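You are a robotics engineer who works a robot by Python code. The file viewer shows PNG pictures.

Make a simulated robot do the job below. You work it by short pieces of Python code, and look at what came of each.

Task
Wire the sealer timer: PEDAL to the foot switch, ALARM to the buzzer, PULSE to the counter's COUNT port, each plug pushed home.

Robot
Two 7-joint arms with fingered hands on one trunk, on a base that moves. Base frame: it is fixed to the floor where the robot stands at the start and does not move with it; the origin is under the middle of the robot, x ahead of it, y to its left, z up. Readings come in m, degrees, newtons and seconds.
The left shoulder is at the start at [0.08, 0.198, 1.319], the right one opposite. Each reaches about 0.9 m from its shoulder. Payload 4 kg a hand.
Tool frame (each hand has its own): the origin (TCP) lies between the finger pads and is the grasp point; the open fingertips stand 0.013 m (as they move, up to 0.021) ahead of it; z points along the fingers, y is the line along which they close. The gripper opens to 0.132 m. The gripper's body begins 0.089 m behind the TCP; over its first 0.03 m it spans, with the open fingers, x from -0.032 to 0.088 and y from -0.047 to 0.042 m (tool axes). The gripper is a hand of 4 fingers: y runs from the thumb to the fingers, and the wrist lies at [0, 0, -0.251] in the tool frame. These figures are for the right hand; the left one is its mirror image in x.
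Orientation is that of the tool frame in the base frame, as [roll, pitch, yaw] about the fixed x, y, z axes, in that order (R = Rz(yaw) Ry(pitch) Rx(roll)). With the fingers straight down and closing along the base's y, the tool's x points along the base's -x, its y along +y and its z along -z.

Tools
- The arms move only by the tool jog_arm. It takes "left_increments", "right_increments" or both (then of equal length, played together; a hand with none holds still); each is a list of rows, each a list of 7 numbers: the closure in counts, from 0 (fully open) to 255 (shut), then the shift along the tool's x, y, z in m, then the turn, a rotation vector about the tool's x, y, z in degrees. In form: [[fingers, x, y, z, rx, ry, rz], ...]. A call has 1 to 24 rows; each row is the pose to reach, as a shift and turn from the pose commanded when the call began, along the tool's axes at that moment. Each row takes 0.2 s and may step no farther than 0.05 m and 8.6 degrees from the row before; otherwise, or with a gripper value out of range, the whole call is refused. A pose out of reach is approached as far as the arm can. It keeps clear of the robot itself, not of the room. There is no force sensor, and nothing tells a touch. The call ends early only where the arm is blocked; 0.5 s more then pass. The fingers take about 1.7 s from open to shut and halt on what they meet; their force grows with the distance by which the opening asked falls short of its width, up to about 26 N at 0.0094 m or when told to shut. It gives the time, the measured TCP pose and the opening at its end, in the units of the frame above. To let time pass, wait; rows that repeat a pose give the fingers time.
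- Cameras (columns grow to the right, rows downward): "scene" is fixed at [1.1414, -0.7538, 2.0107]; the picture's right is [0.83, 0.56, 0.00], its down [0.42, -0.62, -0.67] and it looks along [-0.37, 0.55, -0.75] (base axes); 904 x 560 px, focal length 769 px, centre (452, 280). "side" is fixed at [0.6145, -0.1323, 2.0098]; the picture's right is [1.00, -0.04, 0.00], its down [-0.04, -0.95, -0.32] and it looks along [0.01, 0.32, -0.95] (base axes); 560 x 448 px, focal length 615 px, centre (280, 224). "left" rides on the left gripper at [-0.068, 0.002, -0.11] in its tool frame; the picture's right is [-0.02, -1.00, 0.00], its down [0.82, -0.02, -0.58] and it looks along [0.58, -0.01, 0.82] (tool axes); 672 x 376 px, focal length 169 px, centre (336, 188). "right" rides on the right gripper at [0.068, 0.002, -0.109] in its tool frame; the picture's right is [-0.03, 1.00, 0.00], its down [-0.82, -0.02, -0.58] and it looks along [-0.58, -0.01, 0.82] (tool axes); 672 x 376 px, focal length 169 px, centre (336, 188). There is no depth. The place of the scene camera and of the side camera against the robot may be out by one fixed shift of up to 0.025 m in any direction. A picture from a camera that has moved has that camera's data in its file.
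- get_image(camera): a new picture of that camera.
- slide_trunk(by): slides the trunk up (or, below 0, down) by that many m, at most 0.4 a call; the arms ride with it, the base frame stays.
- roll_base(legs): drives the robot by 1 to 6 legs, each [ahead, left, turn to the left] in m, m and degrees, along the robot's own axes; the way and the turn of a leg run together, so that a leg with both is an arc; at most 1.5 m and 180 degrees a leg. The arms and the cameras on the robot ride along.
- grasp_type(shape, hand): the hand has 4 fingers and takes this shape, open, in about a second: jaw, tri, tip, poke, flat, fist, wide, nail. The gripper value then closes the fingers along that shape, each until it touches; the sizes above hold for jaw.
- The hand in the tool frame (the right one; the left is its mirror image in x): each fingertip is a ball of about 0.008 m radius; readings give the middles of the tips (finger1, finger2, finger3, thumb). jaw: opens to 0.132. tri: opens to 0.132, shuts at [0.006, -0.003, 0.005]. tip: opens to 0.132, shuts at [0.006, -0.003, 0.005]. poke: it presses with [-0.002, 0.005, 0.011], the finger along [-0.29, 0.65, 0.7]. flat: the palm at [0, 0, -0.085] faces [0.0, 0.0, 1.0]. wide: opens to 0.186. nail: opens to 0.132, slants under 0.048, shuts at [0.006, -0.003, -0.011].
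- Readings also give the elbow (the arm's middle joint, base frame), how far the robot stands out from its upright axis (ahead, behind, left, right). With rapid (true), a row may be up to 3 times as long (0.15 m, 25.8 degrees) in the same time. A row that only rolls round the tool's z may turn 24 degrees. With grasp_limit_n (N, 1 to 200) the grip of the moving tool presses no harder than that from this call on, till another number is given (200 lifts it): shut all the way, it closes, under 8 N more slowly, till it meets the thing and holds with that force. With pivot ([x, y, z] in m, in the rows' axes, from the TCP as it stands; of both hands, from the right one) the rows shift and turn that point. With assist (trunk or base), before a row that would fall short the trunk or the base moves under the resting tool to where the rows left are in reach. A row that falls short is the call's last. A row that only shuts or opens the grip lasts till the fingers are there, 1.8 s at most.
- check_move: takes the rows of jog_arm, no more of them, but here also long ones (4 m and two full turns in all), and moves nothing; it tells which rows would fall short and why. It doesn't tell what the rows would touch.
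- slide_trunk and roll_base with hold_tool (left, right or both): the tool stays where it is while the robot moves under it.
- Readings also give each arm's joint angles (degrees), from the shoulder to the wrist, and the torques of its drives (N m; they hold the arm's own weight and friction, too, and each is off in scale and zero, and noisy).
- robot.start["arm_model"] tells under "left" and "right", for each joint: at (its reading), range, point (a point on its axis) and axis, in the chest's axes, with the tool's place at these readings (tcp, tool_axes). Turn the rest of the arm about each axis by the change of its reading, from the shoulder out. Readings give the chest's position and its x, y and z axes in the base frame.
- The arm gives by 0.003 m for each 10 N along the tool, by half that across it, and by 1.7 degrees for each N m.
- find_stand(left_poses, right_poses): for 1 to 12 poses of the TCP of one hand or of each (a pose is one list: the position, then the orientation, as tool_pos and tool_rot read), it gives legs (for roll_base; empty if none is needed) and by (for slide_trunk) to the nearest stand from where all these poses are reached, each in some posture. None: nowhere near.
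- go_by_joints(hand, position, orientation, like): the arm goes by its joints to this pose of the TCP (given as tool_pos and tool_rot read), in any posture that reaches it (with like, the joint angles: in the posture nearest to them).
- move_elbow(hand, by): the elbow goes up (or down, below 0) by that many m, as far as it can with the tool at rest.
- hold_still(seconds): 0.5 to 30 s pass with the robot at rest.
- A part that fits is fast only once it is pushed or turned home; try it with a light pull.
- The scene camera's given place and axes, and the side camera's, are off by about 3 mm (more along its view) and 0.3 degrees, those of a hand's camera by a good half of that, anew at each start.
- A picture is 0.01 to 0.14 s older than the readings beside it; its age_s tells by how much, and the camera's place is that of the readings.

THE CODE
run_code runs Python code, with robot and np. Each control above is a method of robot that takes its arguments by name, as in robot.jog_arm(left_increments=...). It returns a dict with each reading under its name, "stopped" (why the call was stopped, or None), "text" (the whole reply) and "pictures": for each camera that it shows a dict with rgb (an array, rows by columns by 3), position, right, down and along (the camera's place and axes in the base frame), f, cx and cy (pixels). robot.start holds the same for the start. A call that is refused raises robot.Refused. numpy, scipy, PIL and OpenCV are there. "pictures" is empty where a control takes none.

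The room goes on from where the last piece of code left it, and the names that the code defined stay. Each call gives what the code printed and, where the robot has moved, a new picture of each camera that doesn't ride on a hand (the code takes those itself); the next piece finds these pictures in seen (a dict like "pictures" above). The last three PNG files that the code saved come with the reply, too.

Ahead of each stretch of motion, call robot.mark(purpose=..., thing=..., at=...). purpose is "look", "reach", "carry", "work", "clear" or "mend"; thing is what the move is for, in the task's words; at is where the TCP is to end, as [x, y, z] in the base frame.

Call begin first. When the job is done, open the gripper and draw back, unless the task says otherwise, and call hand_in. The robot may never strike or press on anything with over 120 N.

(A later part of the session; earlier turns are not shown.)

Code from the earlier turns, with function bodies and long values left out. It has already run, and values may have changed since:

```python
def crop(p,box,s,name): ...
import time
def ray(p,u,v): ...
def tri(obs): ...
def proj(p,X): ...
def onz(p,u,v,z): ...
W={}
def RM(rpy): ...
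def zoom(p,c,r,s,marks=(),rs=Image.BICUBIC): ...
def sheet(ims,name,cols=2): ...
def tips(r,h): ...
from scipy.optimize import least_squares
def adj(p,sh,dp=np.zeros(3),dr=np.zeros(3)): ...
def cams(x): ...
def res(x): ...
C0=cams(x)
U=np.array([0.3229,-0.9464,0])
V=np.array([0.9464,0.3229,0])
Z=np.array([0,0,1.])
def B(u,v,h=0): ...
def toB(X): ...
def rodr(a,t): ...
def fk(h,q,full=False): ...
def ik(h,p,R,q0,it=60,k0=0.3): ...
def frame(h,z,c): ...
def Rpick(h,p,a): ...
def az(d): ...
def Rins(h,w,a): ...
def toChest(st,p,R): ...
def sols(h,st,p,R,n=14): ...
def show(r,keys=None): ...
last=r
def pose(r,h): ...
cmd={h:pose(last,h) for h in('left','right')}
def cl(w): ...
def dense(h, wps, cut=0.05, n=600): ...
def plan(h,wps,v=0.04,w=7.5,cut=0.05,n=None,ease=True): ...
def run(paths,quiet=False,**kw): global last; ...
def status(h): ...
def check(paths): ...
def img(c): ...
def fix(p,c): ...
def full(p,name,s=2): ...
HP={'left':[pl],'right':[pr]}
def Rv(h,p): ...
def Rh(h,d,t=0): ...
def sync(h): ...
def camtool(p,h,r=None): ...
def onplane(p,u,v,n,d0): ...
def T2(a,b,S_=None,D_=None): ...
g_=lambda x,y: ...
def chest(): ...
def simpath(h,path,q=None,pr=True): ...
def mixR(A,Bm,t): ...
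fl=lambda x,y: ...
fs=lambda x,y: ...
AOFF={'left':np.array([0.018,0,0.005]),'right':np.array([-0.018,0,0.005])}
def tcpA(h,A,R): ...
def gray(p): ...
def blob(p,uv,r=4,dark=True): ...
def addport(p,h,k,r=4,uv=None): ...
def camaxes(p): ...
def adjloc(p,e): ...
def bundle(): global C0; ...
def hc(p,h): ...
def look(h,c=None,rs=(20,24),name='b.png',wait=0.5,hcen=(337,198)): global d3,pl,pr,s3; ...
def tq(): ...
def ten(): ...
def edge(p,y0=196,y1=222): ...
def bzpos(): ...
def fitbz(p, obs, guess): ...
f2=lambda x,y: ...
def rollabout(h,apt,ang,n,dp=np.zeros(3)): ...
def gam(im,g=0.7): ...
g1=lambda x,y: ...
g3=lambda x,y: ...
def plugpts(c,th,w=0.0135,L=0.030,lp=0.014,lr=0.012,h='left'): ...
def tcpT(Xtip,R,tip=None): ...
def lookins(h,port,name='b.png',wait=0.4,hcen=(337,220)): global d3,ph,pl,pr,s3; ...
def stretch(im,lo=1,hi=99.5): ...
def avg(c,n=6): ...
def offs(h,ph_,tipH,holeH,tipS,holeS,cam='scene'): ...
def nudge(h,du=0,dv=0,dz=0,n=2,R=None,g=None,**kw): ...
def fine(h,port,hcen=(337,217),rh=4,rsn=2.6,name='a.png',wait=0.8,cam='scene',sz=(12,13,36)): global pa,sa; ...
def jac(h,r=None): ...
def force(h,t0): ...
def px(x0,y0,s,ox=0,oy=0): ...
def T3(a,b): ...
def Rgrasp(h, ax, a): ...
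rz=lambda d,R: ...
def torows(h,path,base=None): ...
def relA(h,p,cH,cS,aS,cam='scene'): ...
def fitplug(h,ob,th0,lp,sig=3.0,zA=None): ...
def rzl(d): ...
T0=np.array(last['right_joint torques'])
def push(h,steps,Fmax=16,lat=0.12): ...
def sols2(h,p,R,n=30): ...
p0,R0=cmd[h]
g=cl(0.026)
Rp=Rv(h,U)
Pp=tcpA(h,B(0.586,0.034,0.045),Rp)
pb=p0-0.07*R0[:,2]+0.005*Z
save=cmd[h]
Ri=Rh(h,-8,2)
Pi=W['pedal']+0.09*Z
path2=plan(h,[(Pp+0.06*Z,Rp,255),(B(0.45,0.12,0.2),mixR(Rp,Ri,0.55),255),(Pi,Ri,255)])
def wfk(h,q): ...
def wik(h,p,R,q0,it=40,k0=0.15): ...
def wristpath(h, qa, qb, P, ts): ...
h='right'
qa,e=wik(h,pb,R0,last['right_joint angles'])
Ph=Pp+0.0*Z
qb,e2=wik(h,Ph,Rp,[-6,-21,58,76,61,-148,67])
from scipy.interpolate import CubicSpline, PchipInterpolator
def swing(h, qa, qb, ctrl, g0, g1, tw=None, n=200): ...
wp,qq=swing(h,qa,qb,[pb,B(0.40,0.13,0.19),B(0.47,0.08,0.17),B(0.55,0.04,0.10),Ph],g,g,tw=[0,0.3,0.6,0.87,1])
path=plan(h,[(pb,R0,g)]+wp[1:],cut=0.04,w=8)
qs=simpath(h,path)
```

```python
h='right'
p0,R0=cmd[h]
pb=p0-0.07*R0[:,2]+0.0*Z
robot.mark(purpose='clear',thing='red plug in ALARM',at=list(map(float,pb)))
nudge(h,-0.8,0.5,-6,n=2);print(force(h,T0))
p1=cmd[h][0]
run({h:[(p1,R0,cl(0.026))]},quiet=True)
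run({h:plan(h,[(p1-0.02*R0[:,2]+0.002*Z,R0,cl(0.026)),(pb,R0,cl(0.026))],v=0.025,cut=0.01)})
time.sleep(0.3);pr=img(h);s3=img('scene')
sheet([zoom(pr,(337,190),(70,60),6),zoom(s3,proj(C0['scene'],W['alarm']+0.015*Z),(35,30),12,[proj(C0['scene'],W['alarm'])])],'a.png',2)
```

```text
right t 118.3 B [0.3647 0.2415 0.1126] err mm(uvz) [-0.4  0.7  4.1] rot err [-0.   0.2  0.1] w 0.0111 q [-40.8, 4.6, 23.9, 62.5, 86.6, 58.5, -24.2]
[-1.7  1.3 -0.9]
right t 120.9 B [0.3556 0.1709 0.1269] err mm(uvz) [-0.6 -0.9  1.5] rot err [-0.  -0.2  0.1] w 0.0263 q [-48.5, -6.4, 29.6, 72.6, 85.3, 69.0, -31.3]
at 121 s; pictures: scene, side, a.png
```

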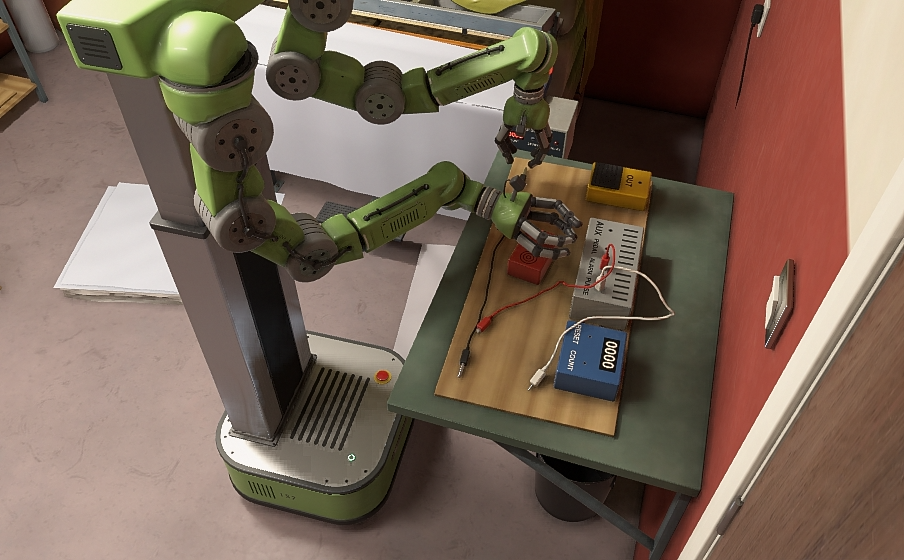

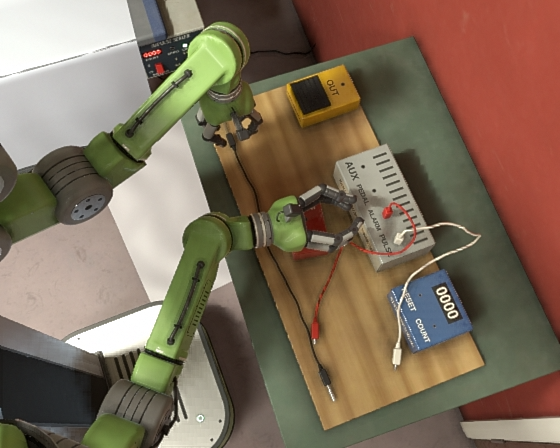

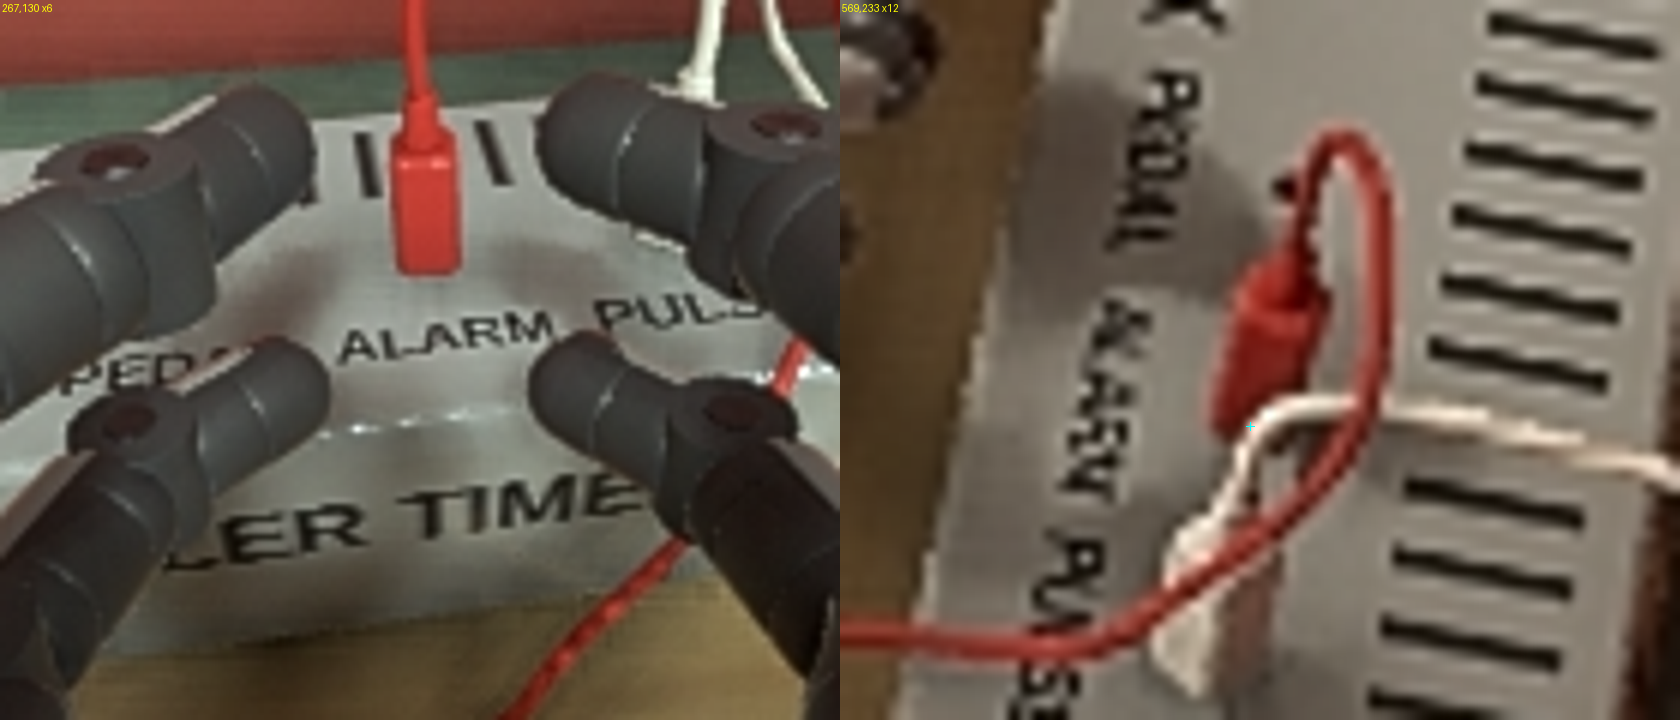

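```python
q=hc(pr,'right')
for hh in (0,0.03): print(hh,np.round(proj(q,W['alarm']-0.0065*az(-8)+hh*Z),1))
print('seen',267+428/6,130+274/6,267+425/6,130+150/6)
h='right';g=cl(0.026)
Xc=B(0.593,0.0332,0.007)
Rp=Rv(h,U);Ph=tcpA(h,Xc-0.007*U+0.033*Z,Rp)
qa=np.array(last['right_joint angles']);qb,e2=wik(h,Ph,Rp,[-6,-21,58,76,61,-148,67])
wp,qq=swing(h,qa,qb,[cmd[h][0],B(0.40,0.13,0.19),B(0.47,0.08,0.17),B(0.55,0.04,0.10),Ph],g,g,tw=[0,0.3,0.6,0.87,1])
path=plan(h,wp[1:-1]+[(Ph,Rp,g)],cut=0.04,w=8)
c=check({h:path})
if 'every row' in c['text']:
    robot.mark(purpose='reach',thing='black lead, plug for PEDAL',at=list(map(float,tcpA(h,Xc-0.007*U+0.002*Z,Rp))))
    run({h:path});look(h)
```

```text
0 [338.  177.1]
0.03 [337.5 157.1]
seen 338.3333333333333 175.66666666666666 337.8333333333333 155.0
every row is in reach
right fingertips at the last pose, as now bent (base frame): [[0.705, 0.01, 0.889], [0.716, -0.024, 0.889], [0.677, -0.038, 0.888], [0.665, -0.003, 0.889]]
STOPPED stopped in row 12 (right hand): the arm was blocked (arm near the robot's body); the commanded pose is now the measured one
right t 124.5 B [0.4888 0.0698 0.1599] err mm(uvz) [-79.2  36.6 114.9] rot err [-42.9  50.   20.2] w 0.026 q [4.8, -67.7, 79.0, 86.5, 67.4, -61.5, 19.8]
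at 124 s; pictures: scene, side, b.png
```

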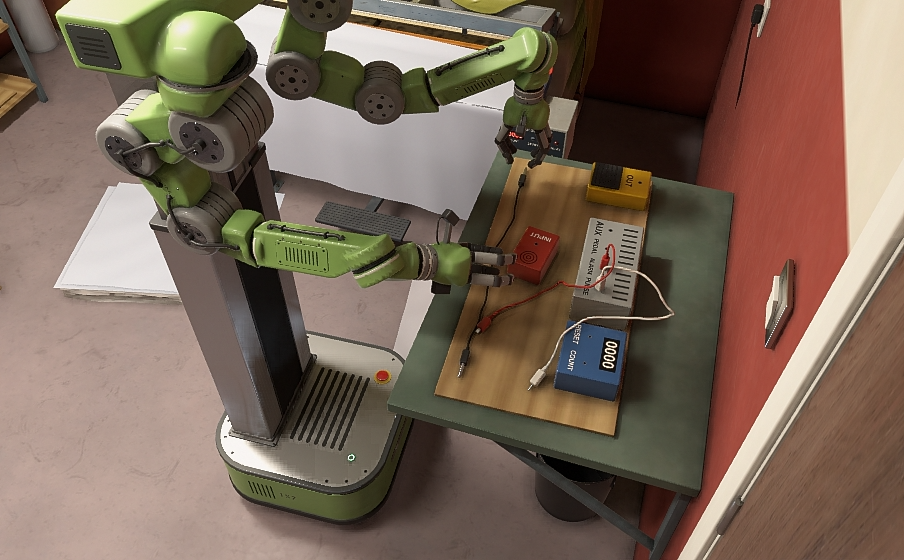

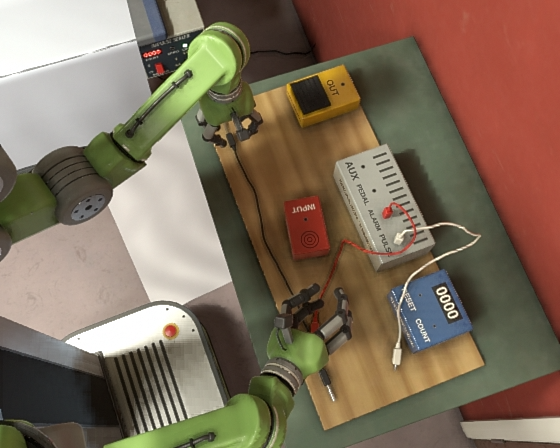

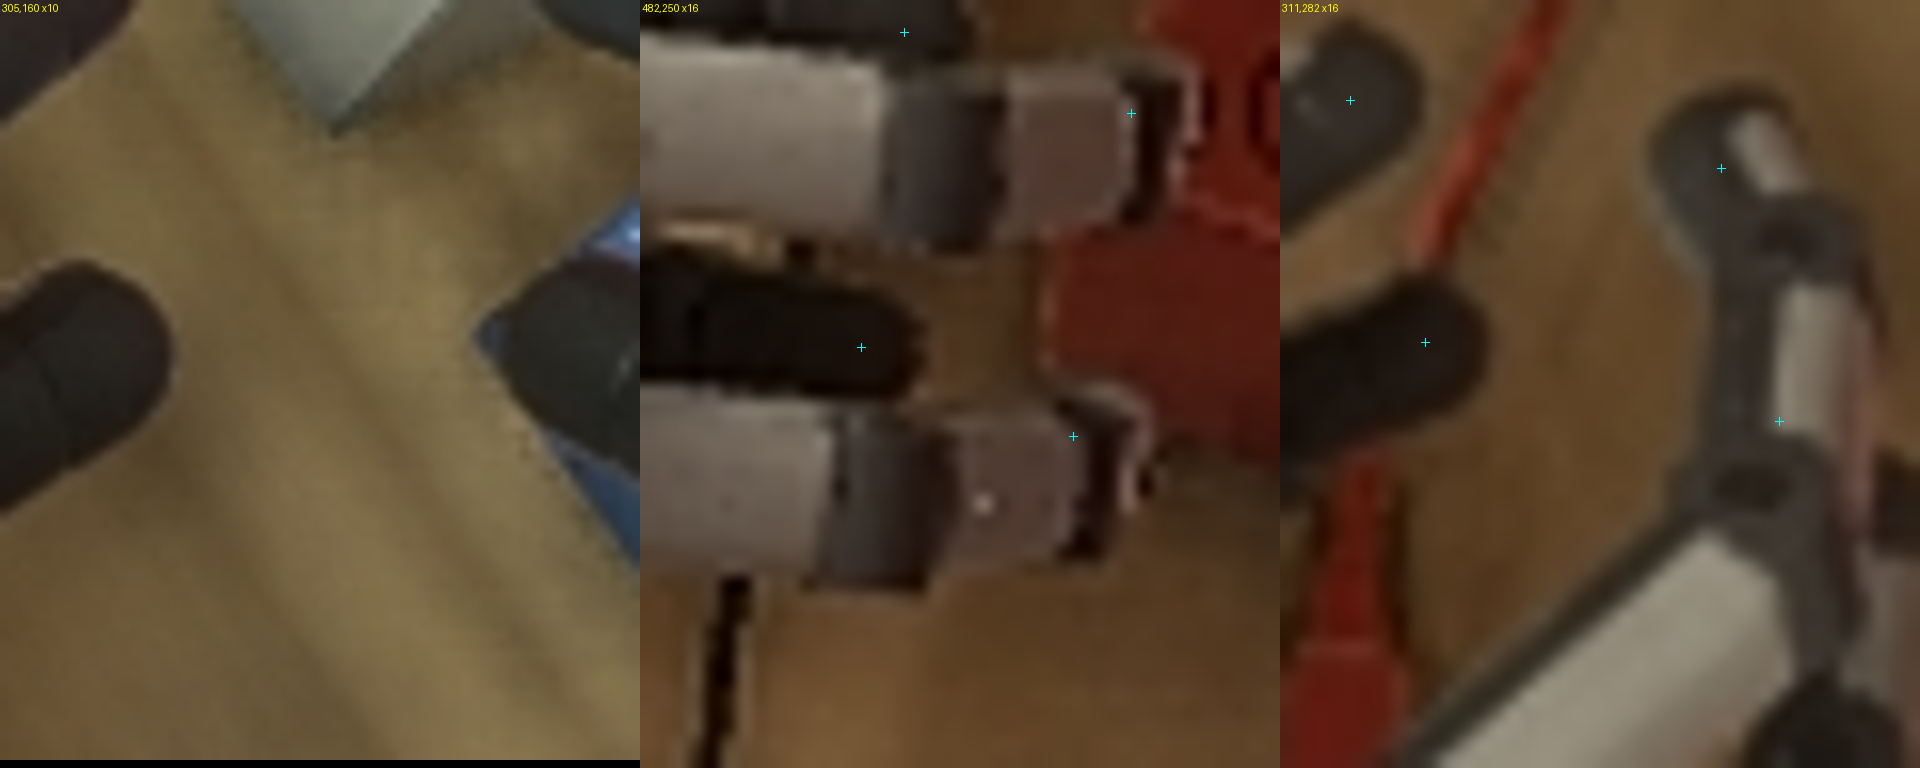

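```python
print(last['text'][:1500]);sync(h)
p1,R1=cmd[h]
path=plan(h,[(B(0.505,0.085,0.14),mixR(R1,Rp,0.3),g),(B(0.545,0.06,0.10),mixR(R1,Rp,0.7),g),(Ph,Rp,g)],cut=0.06)
qs=simpath(h,path);check({h:path});
```

```text
time: 124.5
left_tool_pos: [0.5435, 0.4214, 0.9454]
left_tool_rot: [-179.7, -0.1, 109.3]
left_grip_width: 0.0293
left_shape: tip
left_fingertips: [[-0.0179, 0.0223, 0.0051], [0.0174, 0.0214, 0.0049], [0.0181, -0.0226, 0.0042], [-0.0176, -0.0228, 0.0053]]
left_joint angles: [16.4, -24.8, 80.3, 57.8, 61.4, -149.7, 45.2]
left_joint torques: [0.49, 9.01, 12.29, 5.91, -0.03, -0.03, 0.02]
left_elbow: [0.305, 0.2499, 1.1122]
right_tool_pos: [0.7005, 0.072, 1.0079]
right_tool_rot: [133.0, -52.6, 110.3]
right_grip_width: 0.026
right_shape: jaw
right_fingertips: [[0.0184, 0.0212, 0.0054], [-0.0179, 0.0207, 0.0052], [-0.0182, -0.0209, 0.0061], [0.0179, -0.0212, 0.0052]]
right_joint angles: [4.8, -67.7, 79.0, 86.5, 67.4, -61.5, 19.8]
right_joint torques: [-0.95, 1.39, 9.43, 7.58, 0.87, 0.68, 0.03]
right_elbow: [0.277, -0.1987, 1.1068]
right joints allow a turn about the tool's z of: [150.0, -210.0]
trunk travel left (down, up): [-0.737, 0.103]
robot x, y, heading: [0.2229, -0.0135, 19.4]
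stands out: [0.512, 0.275, 0.367, 0.275]
chest position: [0.2225, -0.0147, 1.3281]
chest axes: [[0.9438, 0.3305, -0.001], [-0.3305, 0.9438, -0.0003], [0.0009, 0.0006, 1.0]]
stopped in row 12 (right hand): the arm was blocked (arm near the robot's body); the commanded pose is now the measured one
[  5 -62  76  88  64 -67  26] 0.0 elbow [ 0.61 -0.41  0.25]
[  5 -57  76  87  61 -77  33] 0.0 elbow [ 0.61 -0.38  0.24]
[  4 -52  77  84  59 -87  39] 0.0 elbow [ 0.61 -0.36  0.24]
[  3 -47  77  82  58 -97  44] 0.0 elbow [ 0.61 -0.34  0.24]
[   2  -44   78   80   58 -105   47] 0.0 elbow [ 0.61 -0.33  0.24]
[   1  -41   78   77   58 -113   50] 0.0 elbow [ 0.61 -0.31  0.24]
[   0  -38   79   73   57 -120   53] 0.0 elbow [ 0.61 -0.3   0.25]
[  -2  -35   79   69   56 -126   55] 0.0 elbow [ 0.61 -0.29  0.25]
[  -4  -33   78   65   54 -130   56] 0.0 elbow [ 0.61 -0.28  0.25]
[  -6  -31   77   61   51 -134   57] 0.0 elbow [ 0.61 -0.27  0.25]
[  -6  -30   77   59   50 -134   57] 0.0 elbow [ 0.6  -0.27  0.25]
every row is in reach
right fingertips at the last pose, as now bent (base frame): [[0.706, 0.01, 0.888], [0.718, -0.024, 0.888], [0.678, -0.038, 0.887], [0.666, -0.004, 0.888]]
at 124 s; pictures: scene, side
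```

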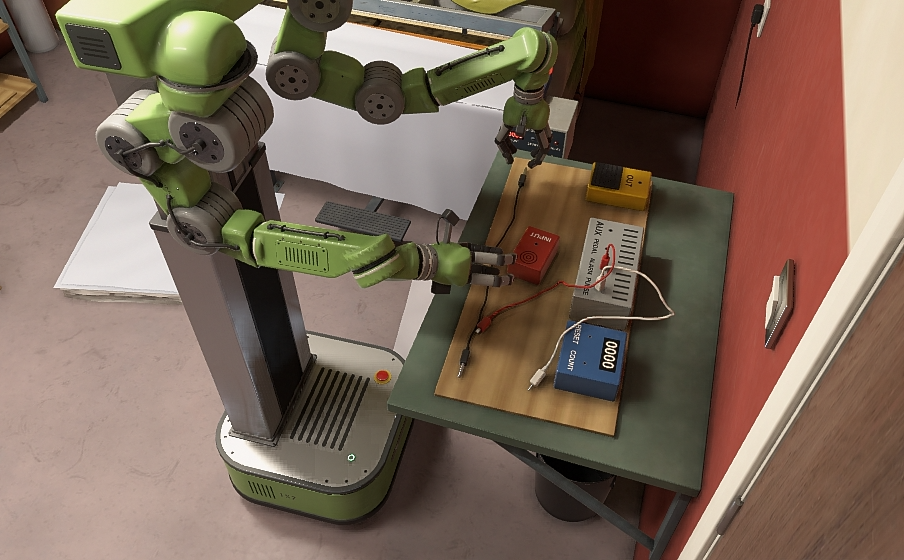

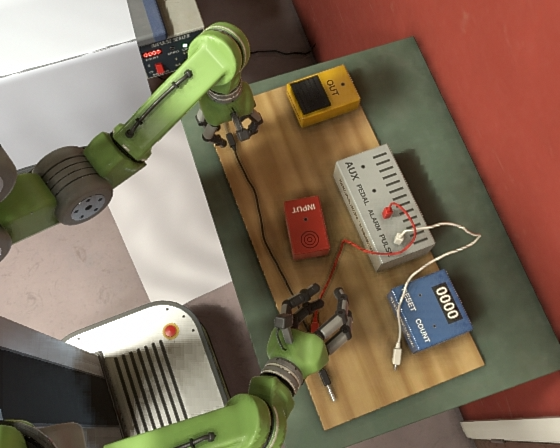

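```python
sB,dB=seen['scene'],seen['side']
robot.mark(purpose='reach',thing='black lead, plug for PEDAL',at=list(map(float,tcpA(h,Xc-0.007*U+0.002*Z,Rp))))
run({h:path});look(h,hcen=(337,215))
sheet([zoom(sB,(535,253),(30,30),14),zoom(dB,(307,227),(30,30),14)],'a.png',2)
```

```text
right t 127.3 B [0.5691 0.0365 0.0445] err mm(uvz) [ 1.2  3.3 -0.5] rot err [-0.1  0.1 -0.2] w 0.026 q [-6.6, -36.4, 92.3, 44.5, 43.7, -124.6, 50.7]
at 127 s; pictures: scene, side, b.png, a.png
```

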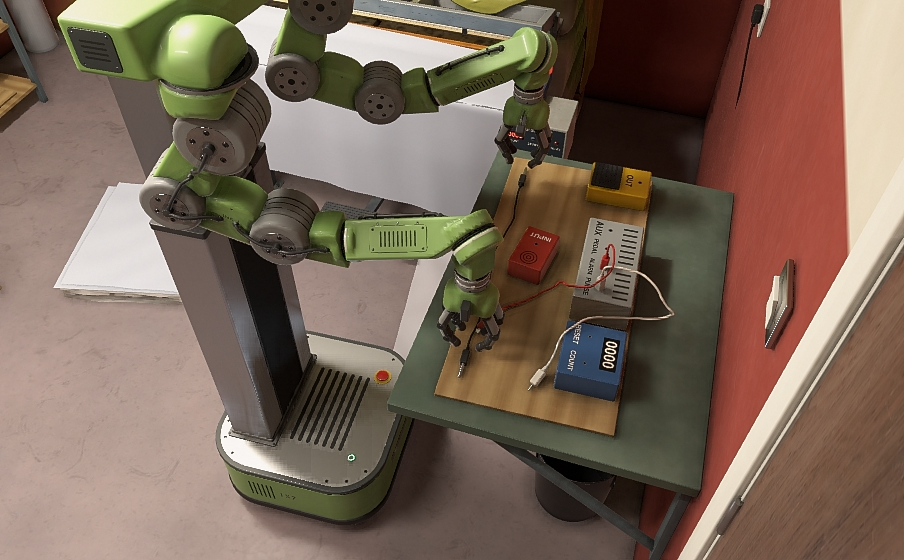

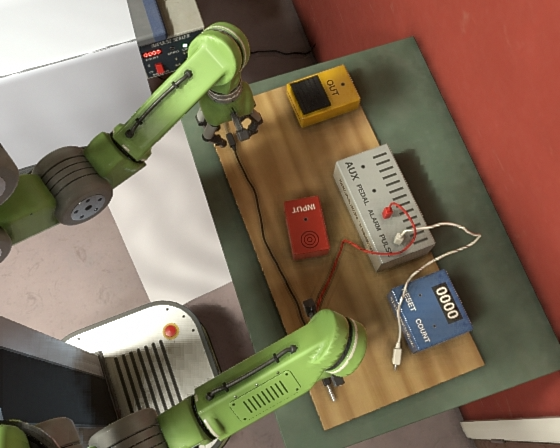

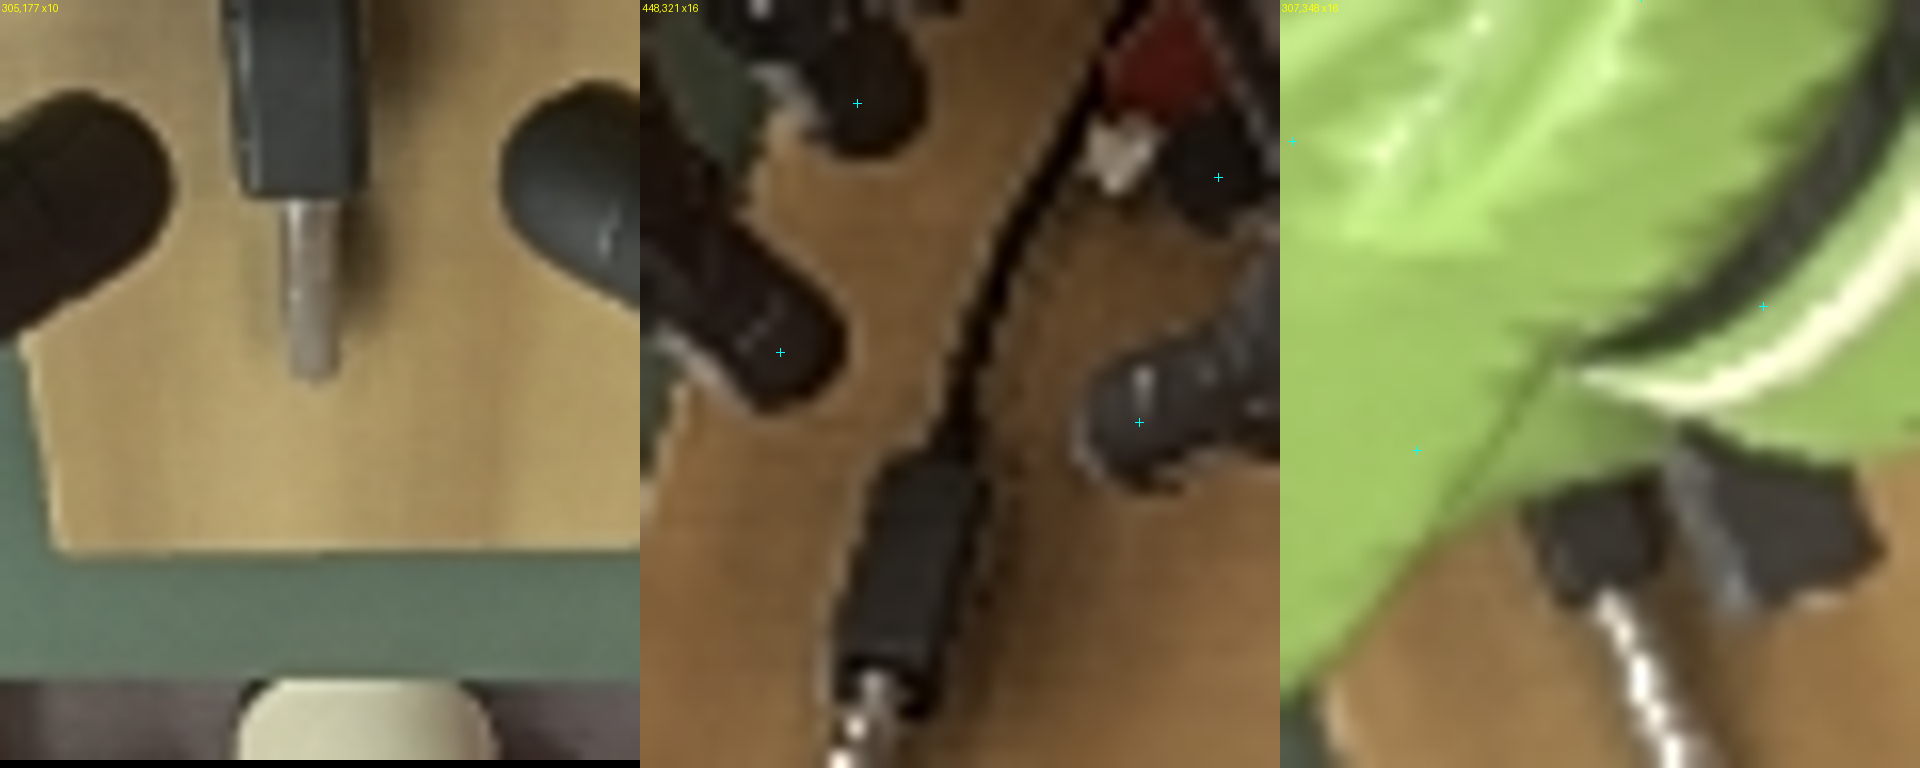

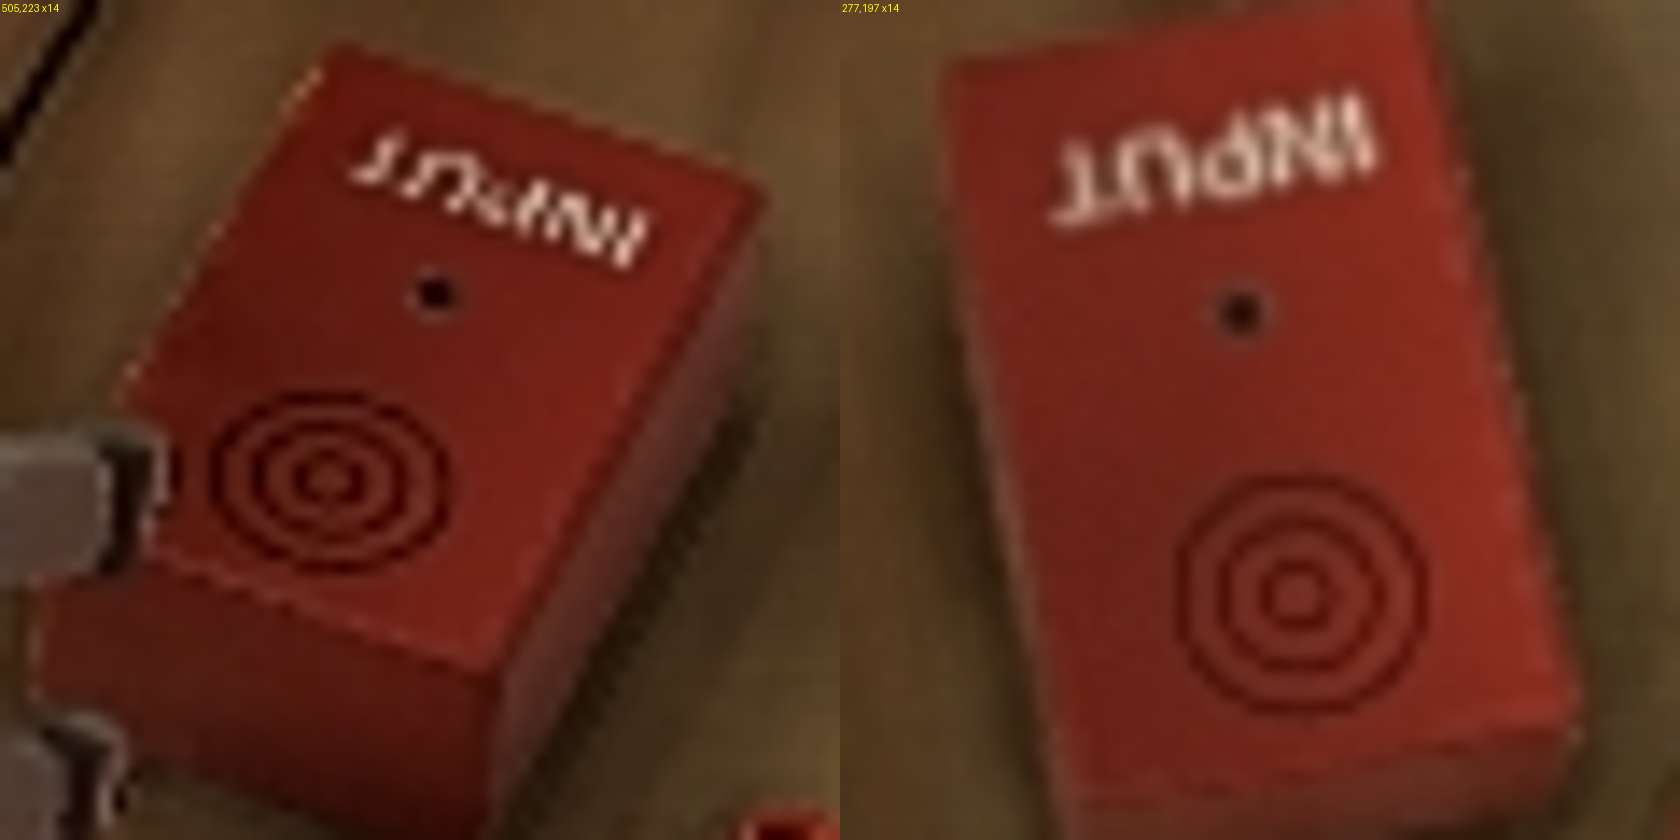

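```python
hs=blob(sB,px(505,223,14)(436,293),3);hd=blob(dB,px(277,197,14,840)(1241,313),3)
X,e=T3(hs,hd);print('input',np.round(toB(X),4),e,'old',np.round(toB(W['input']),4));W['input']=X
r=robot.get_image(camera='right');print([k for k in r])
pr=r['pictures']['right'];print(np.round(toB(pr['position']),4),np.round(toB(HP['right'][-1]['position']),4))
q=hc(pr,h)
a=px(305,177,10)
Xt_=onz(q,*a(314,378),B(0,0,0.006)[2]);Xf=onz(q,*a(303,196),B(0,0,0.0125)[2]);print(np.round(toB(Xt_),4),np.round(toB(Xf),4))
t,R=pose(last,h);print('A',np.round(toB(t+R@AOFF[h]),4))
sheet([zoom(pr,(337,180),(45,45),10,[proj(q,Xc+du*U+dh*Z) for du,dh in((-0.015,0.0065),(0.015,0.0065),(0.045,0))])],'a.png',1)
```

```text
input [0.3115 0.1073 0.0465] 0.0001134654176606244 old [0.2802 0.1079 0.0491]
['stopped', 'text', 'taken', 'pictures']
[0.5003 0.0361 0.1538] [0.5003 0.0361 0.1538]
[0.6415 0.0318 0.006 ] [0.6091 0.0314 0.0125]
A [0.5871 0.0365 0.0395]
at 127 s; pictures: a.png
```

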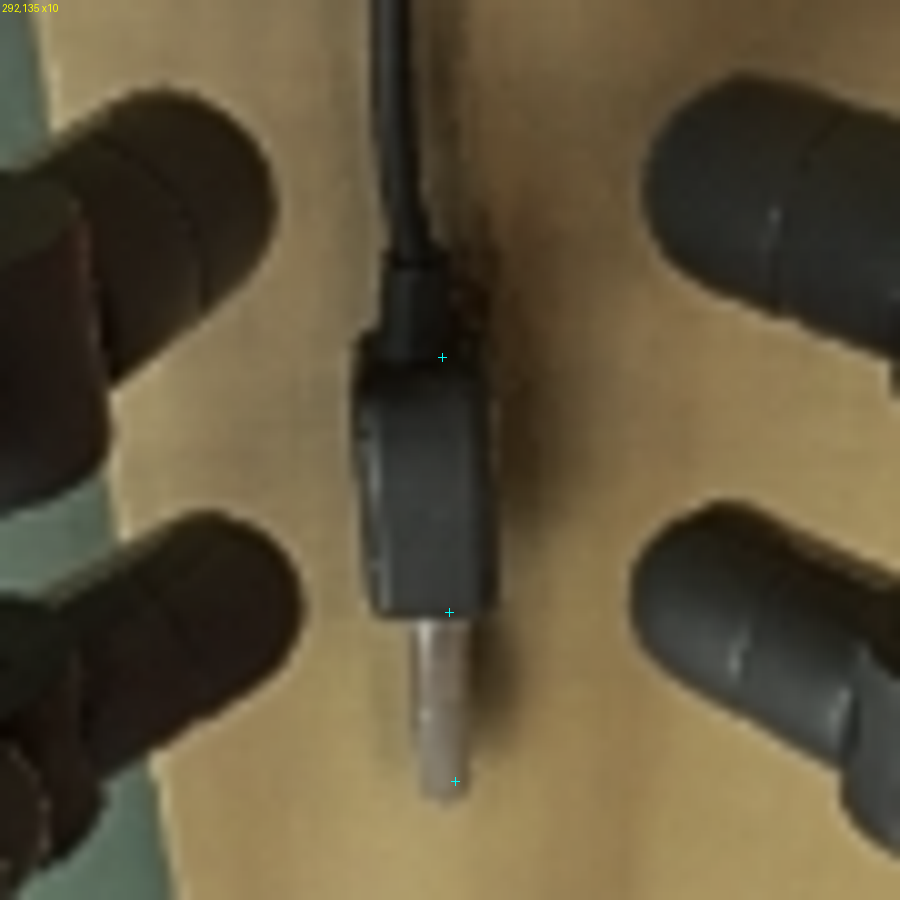

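```python
Pg=tcpA(h,B(0.5865,0.0314,0.0082),Rp)
robot.mark(purpose='reach',thing='black lead, plug for PEDAL',at=list(map(float,Pg)))
run({h:plan(h,[(Pg,Rp,g)],v=0.015)})
look(h,hcen=(337,200))
```

```text
right t 128.6 B [0.5674 0.0324 0.0151] err mm(uvz) [-1.   1.   1.9] rot err [-0.2  0.  -0.1] w 0.0264 q [-6.8, -35.3, 86.7, 46.9, 41.6, -121.3, 48.9]
at 129 s; pictures: scene, side, b.png
```

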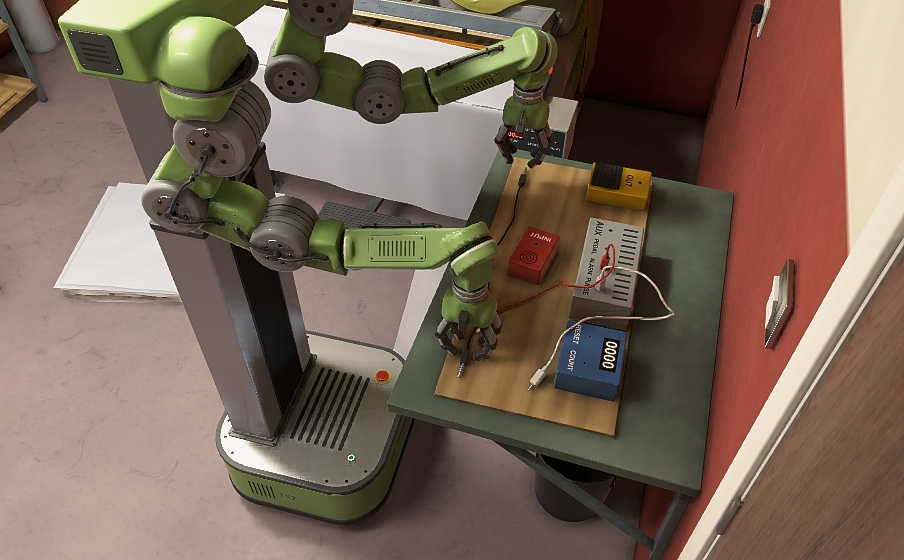

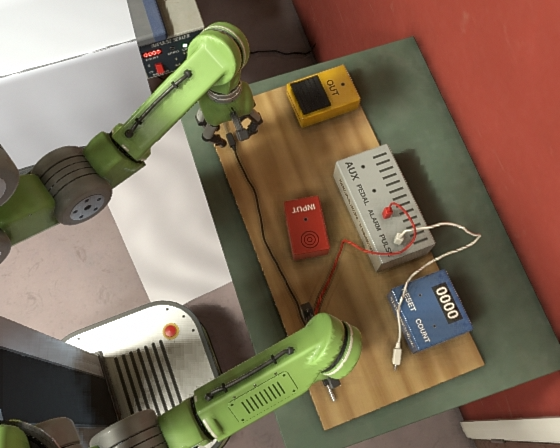

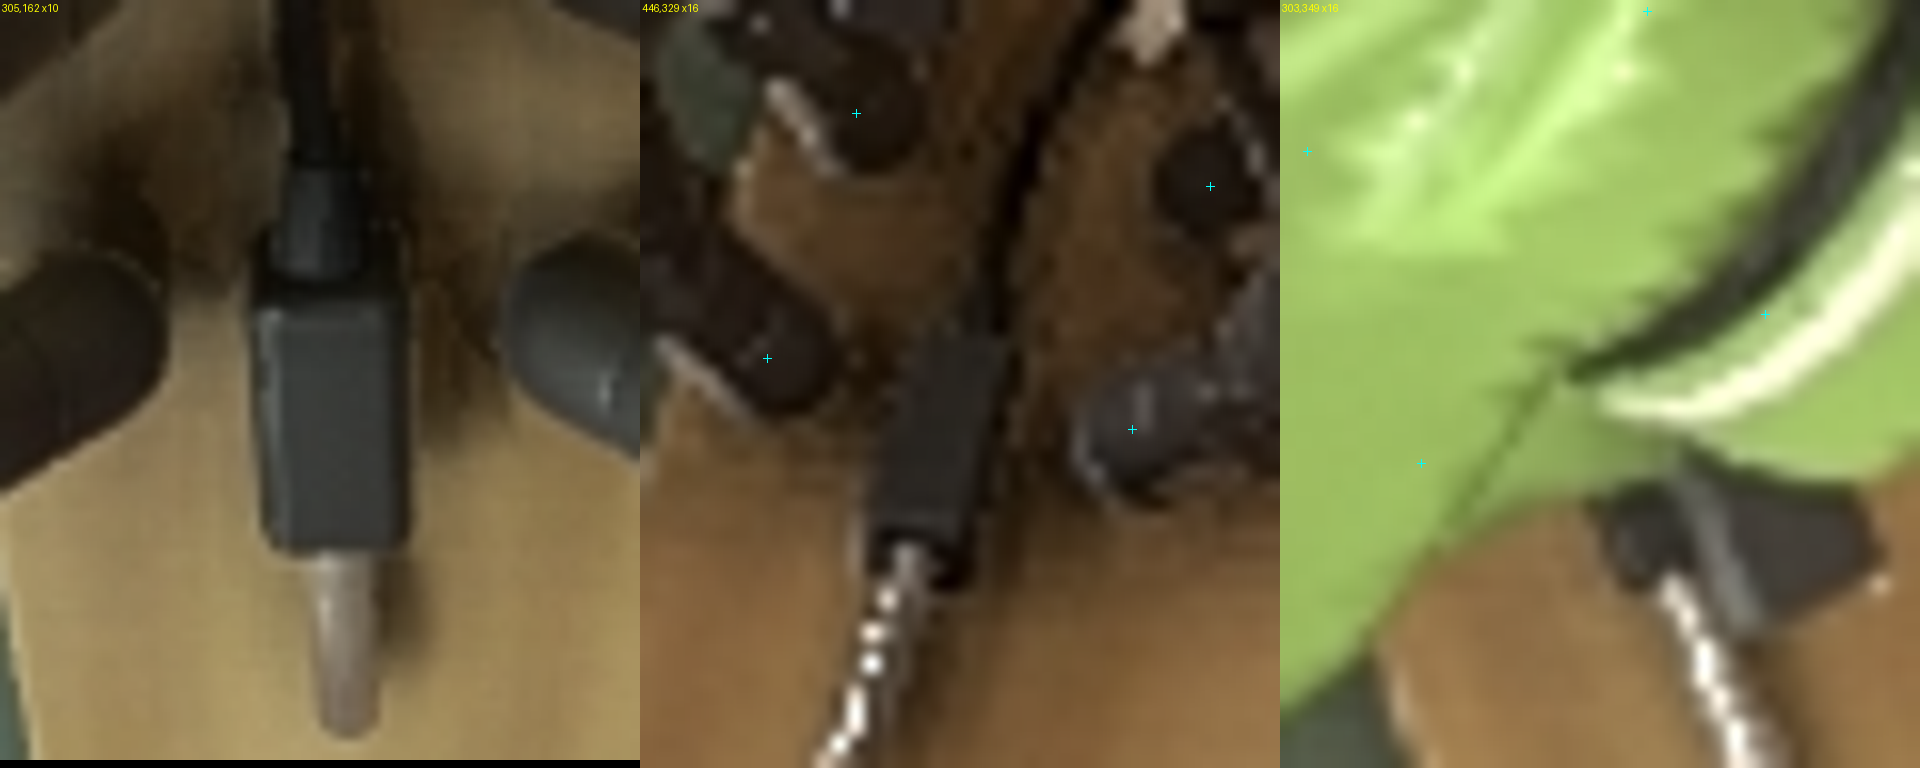

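```python
a=px(305,162,10);b=px(446,329,16,640)
d=relA(h,pr,a(339,550),b(916,535),b(954,395))
d=relA(h,pr,a(322,303),b(975,338),b(954,395))
print(last['right_joint torques'])
```

```text
plug [0.608  0.0337 0.0128] A [0.5858 0.0332 0.0098] res [0.0002 0.0008] plug-A tool [-0.0222  0.0006 -0.003 ]
plug [0.5799 0.0331 0.0133] A [0.5858 0.0332 0.0098] res [0.0001 0.0008] plug-A tool [ 0.0059 -0.     -0.0035]
[-0.69, 5.23, 9.86, 5.08, 0.1, 0.18, 0.07]
at 129 s; pictures: none, as the robot has not moved
```

```python
p1=cmd[h][0]+0.0012*U-0.002*Z
run({h:[(p1,Rp,cl(0.022)),(p1,Rp,255)]})
look(h,hcen=(337,200))
```

```text
right t 129.9 B [0.5686 0.0339 0.0124] err mm(uvz) [-1.1  2.5  1.2] rot err [-0.4  0.1 -0.1] w 0.0162 q [-6.6, -35.2, 86.3, 46.9, 41.4, -120.8, 48.4]
at 130 s; pictures: scene, side, b.png
```

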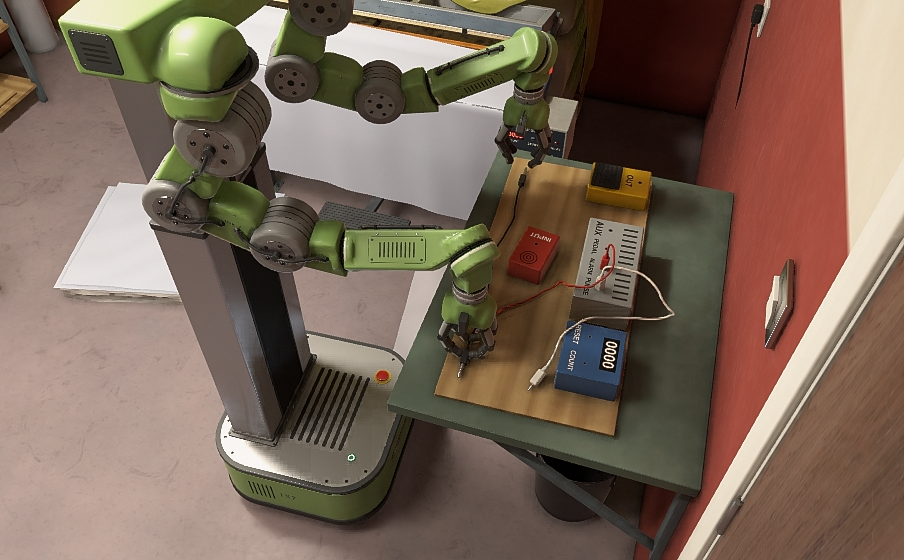

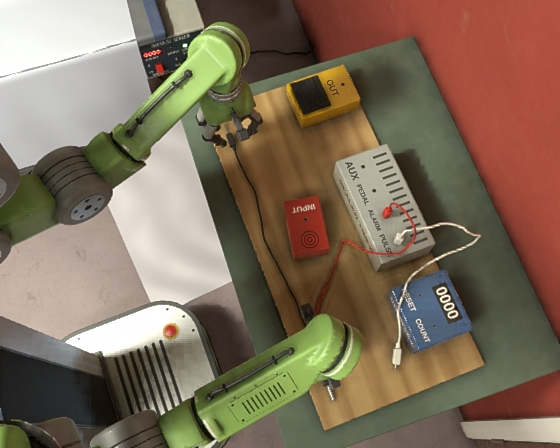

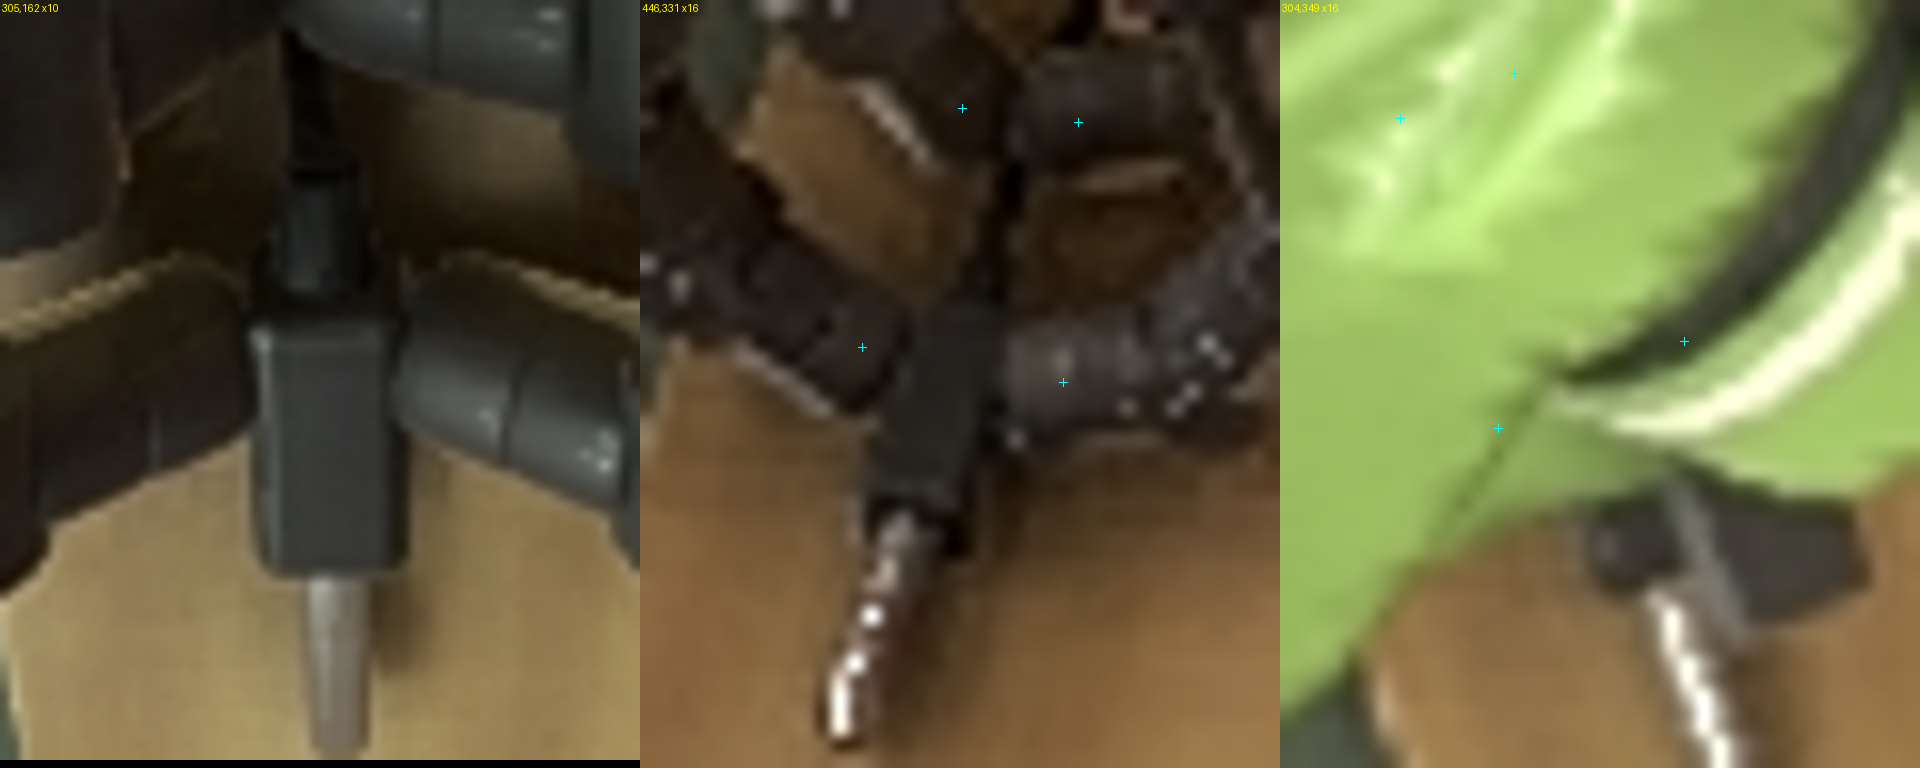

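```python
pl=img('left');s3=img('scene');d3=img('side');q=hc(pl,'left')
c=B(0.0855,0.034,0.006)
print(last['right_fingertips'])
sheet([zoom(pl,proj(q,c),(25,35),12,[proj(q,c+du*U+dh*Z) for du,dh in((-0.015,0.0065),(0.015,0.0065),(-0.045,0))]),zoom(s3,proj(C0['scene'],c),(20,28),15,[proj(C0['scene'],c)]),zoom(d3,proj(C0['side'],c),(20,28),15,[proj(C0['side'],c)])],'a.png',3)
print(np.round(toB(cmd['left'][0]),4),np.round(toB(pose(last,'left')[0]),4))
```

```text
[[0.0177, 0.0042, -0.0004], [-0.0169, 0.0111, 0.0022], [-0.0181, -0.0123, 0.0022], [0.018, -0.0097, 0.0019]]
[0.108 0.034 0.095] [0.1072 0.034  0.0975]
at 130 s; pictures: a.png
```

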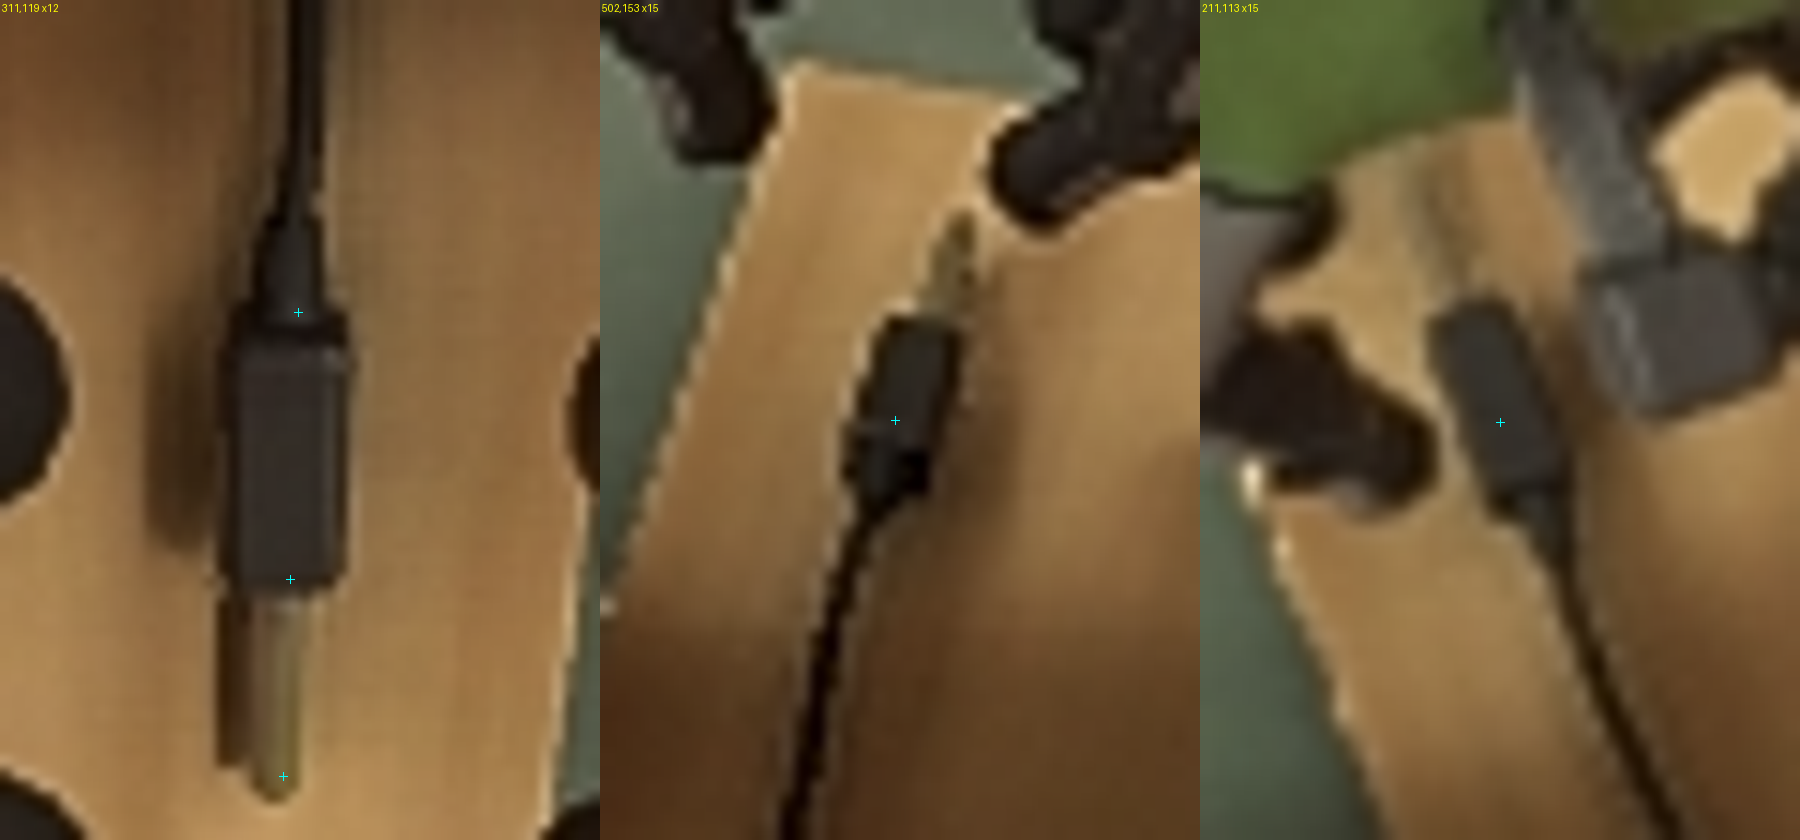

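```python
h='left';gL=cl(0.026)
Rl=Rgrasp(h,-U,3)
Pl=tcpA(h,B(0.0928,0.0345,0.0078),Rl)
robot.mark(purpose='reach',thing='black lead, plug for the foot switch',at=list(map(float,Pl)))
run({h:plan(h,[(Pl+0.03*Z,Rl,gL),(Pl+0.004*Z,Rl,gL)],v=0.025,cut=0.02)})
look(h,hcen=(336,198))
```

```text
left t 131.3 B [0.1094 0.034  0.0194] err mm(uvz) [-1.6 -0.5  3.5] rot err [ 0.1 -0.  -0.6] w 0.0254 q [14.0, -23.5, 67.3, 62.1, 46.1, -133.3, 34.4]
at 131 s; pictures: scene, side, b.png
```

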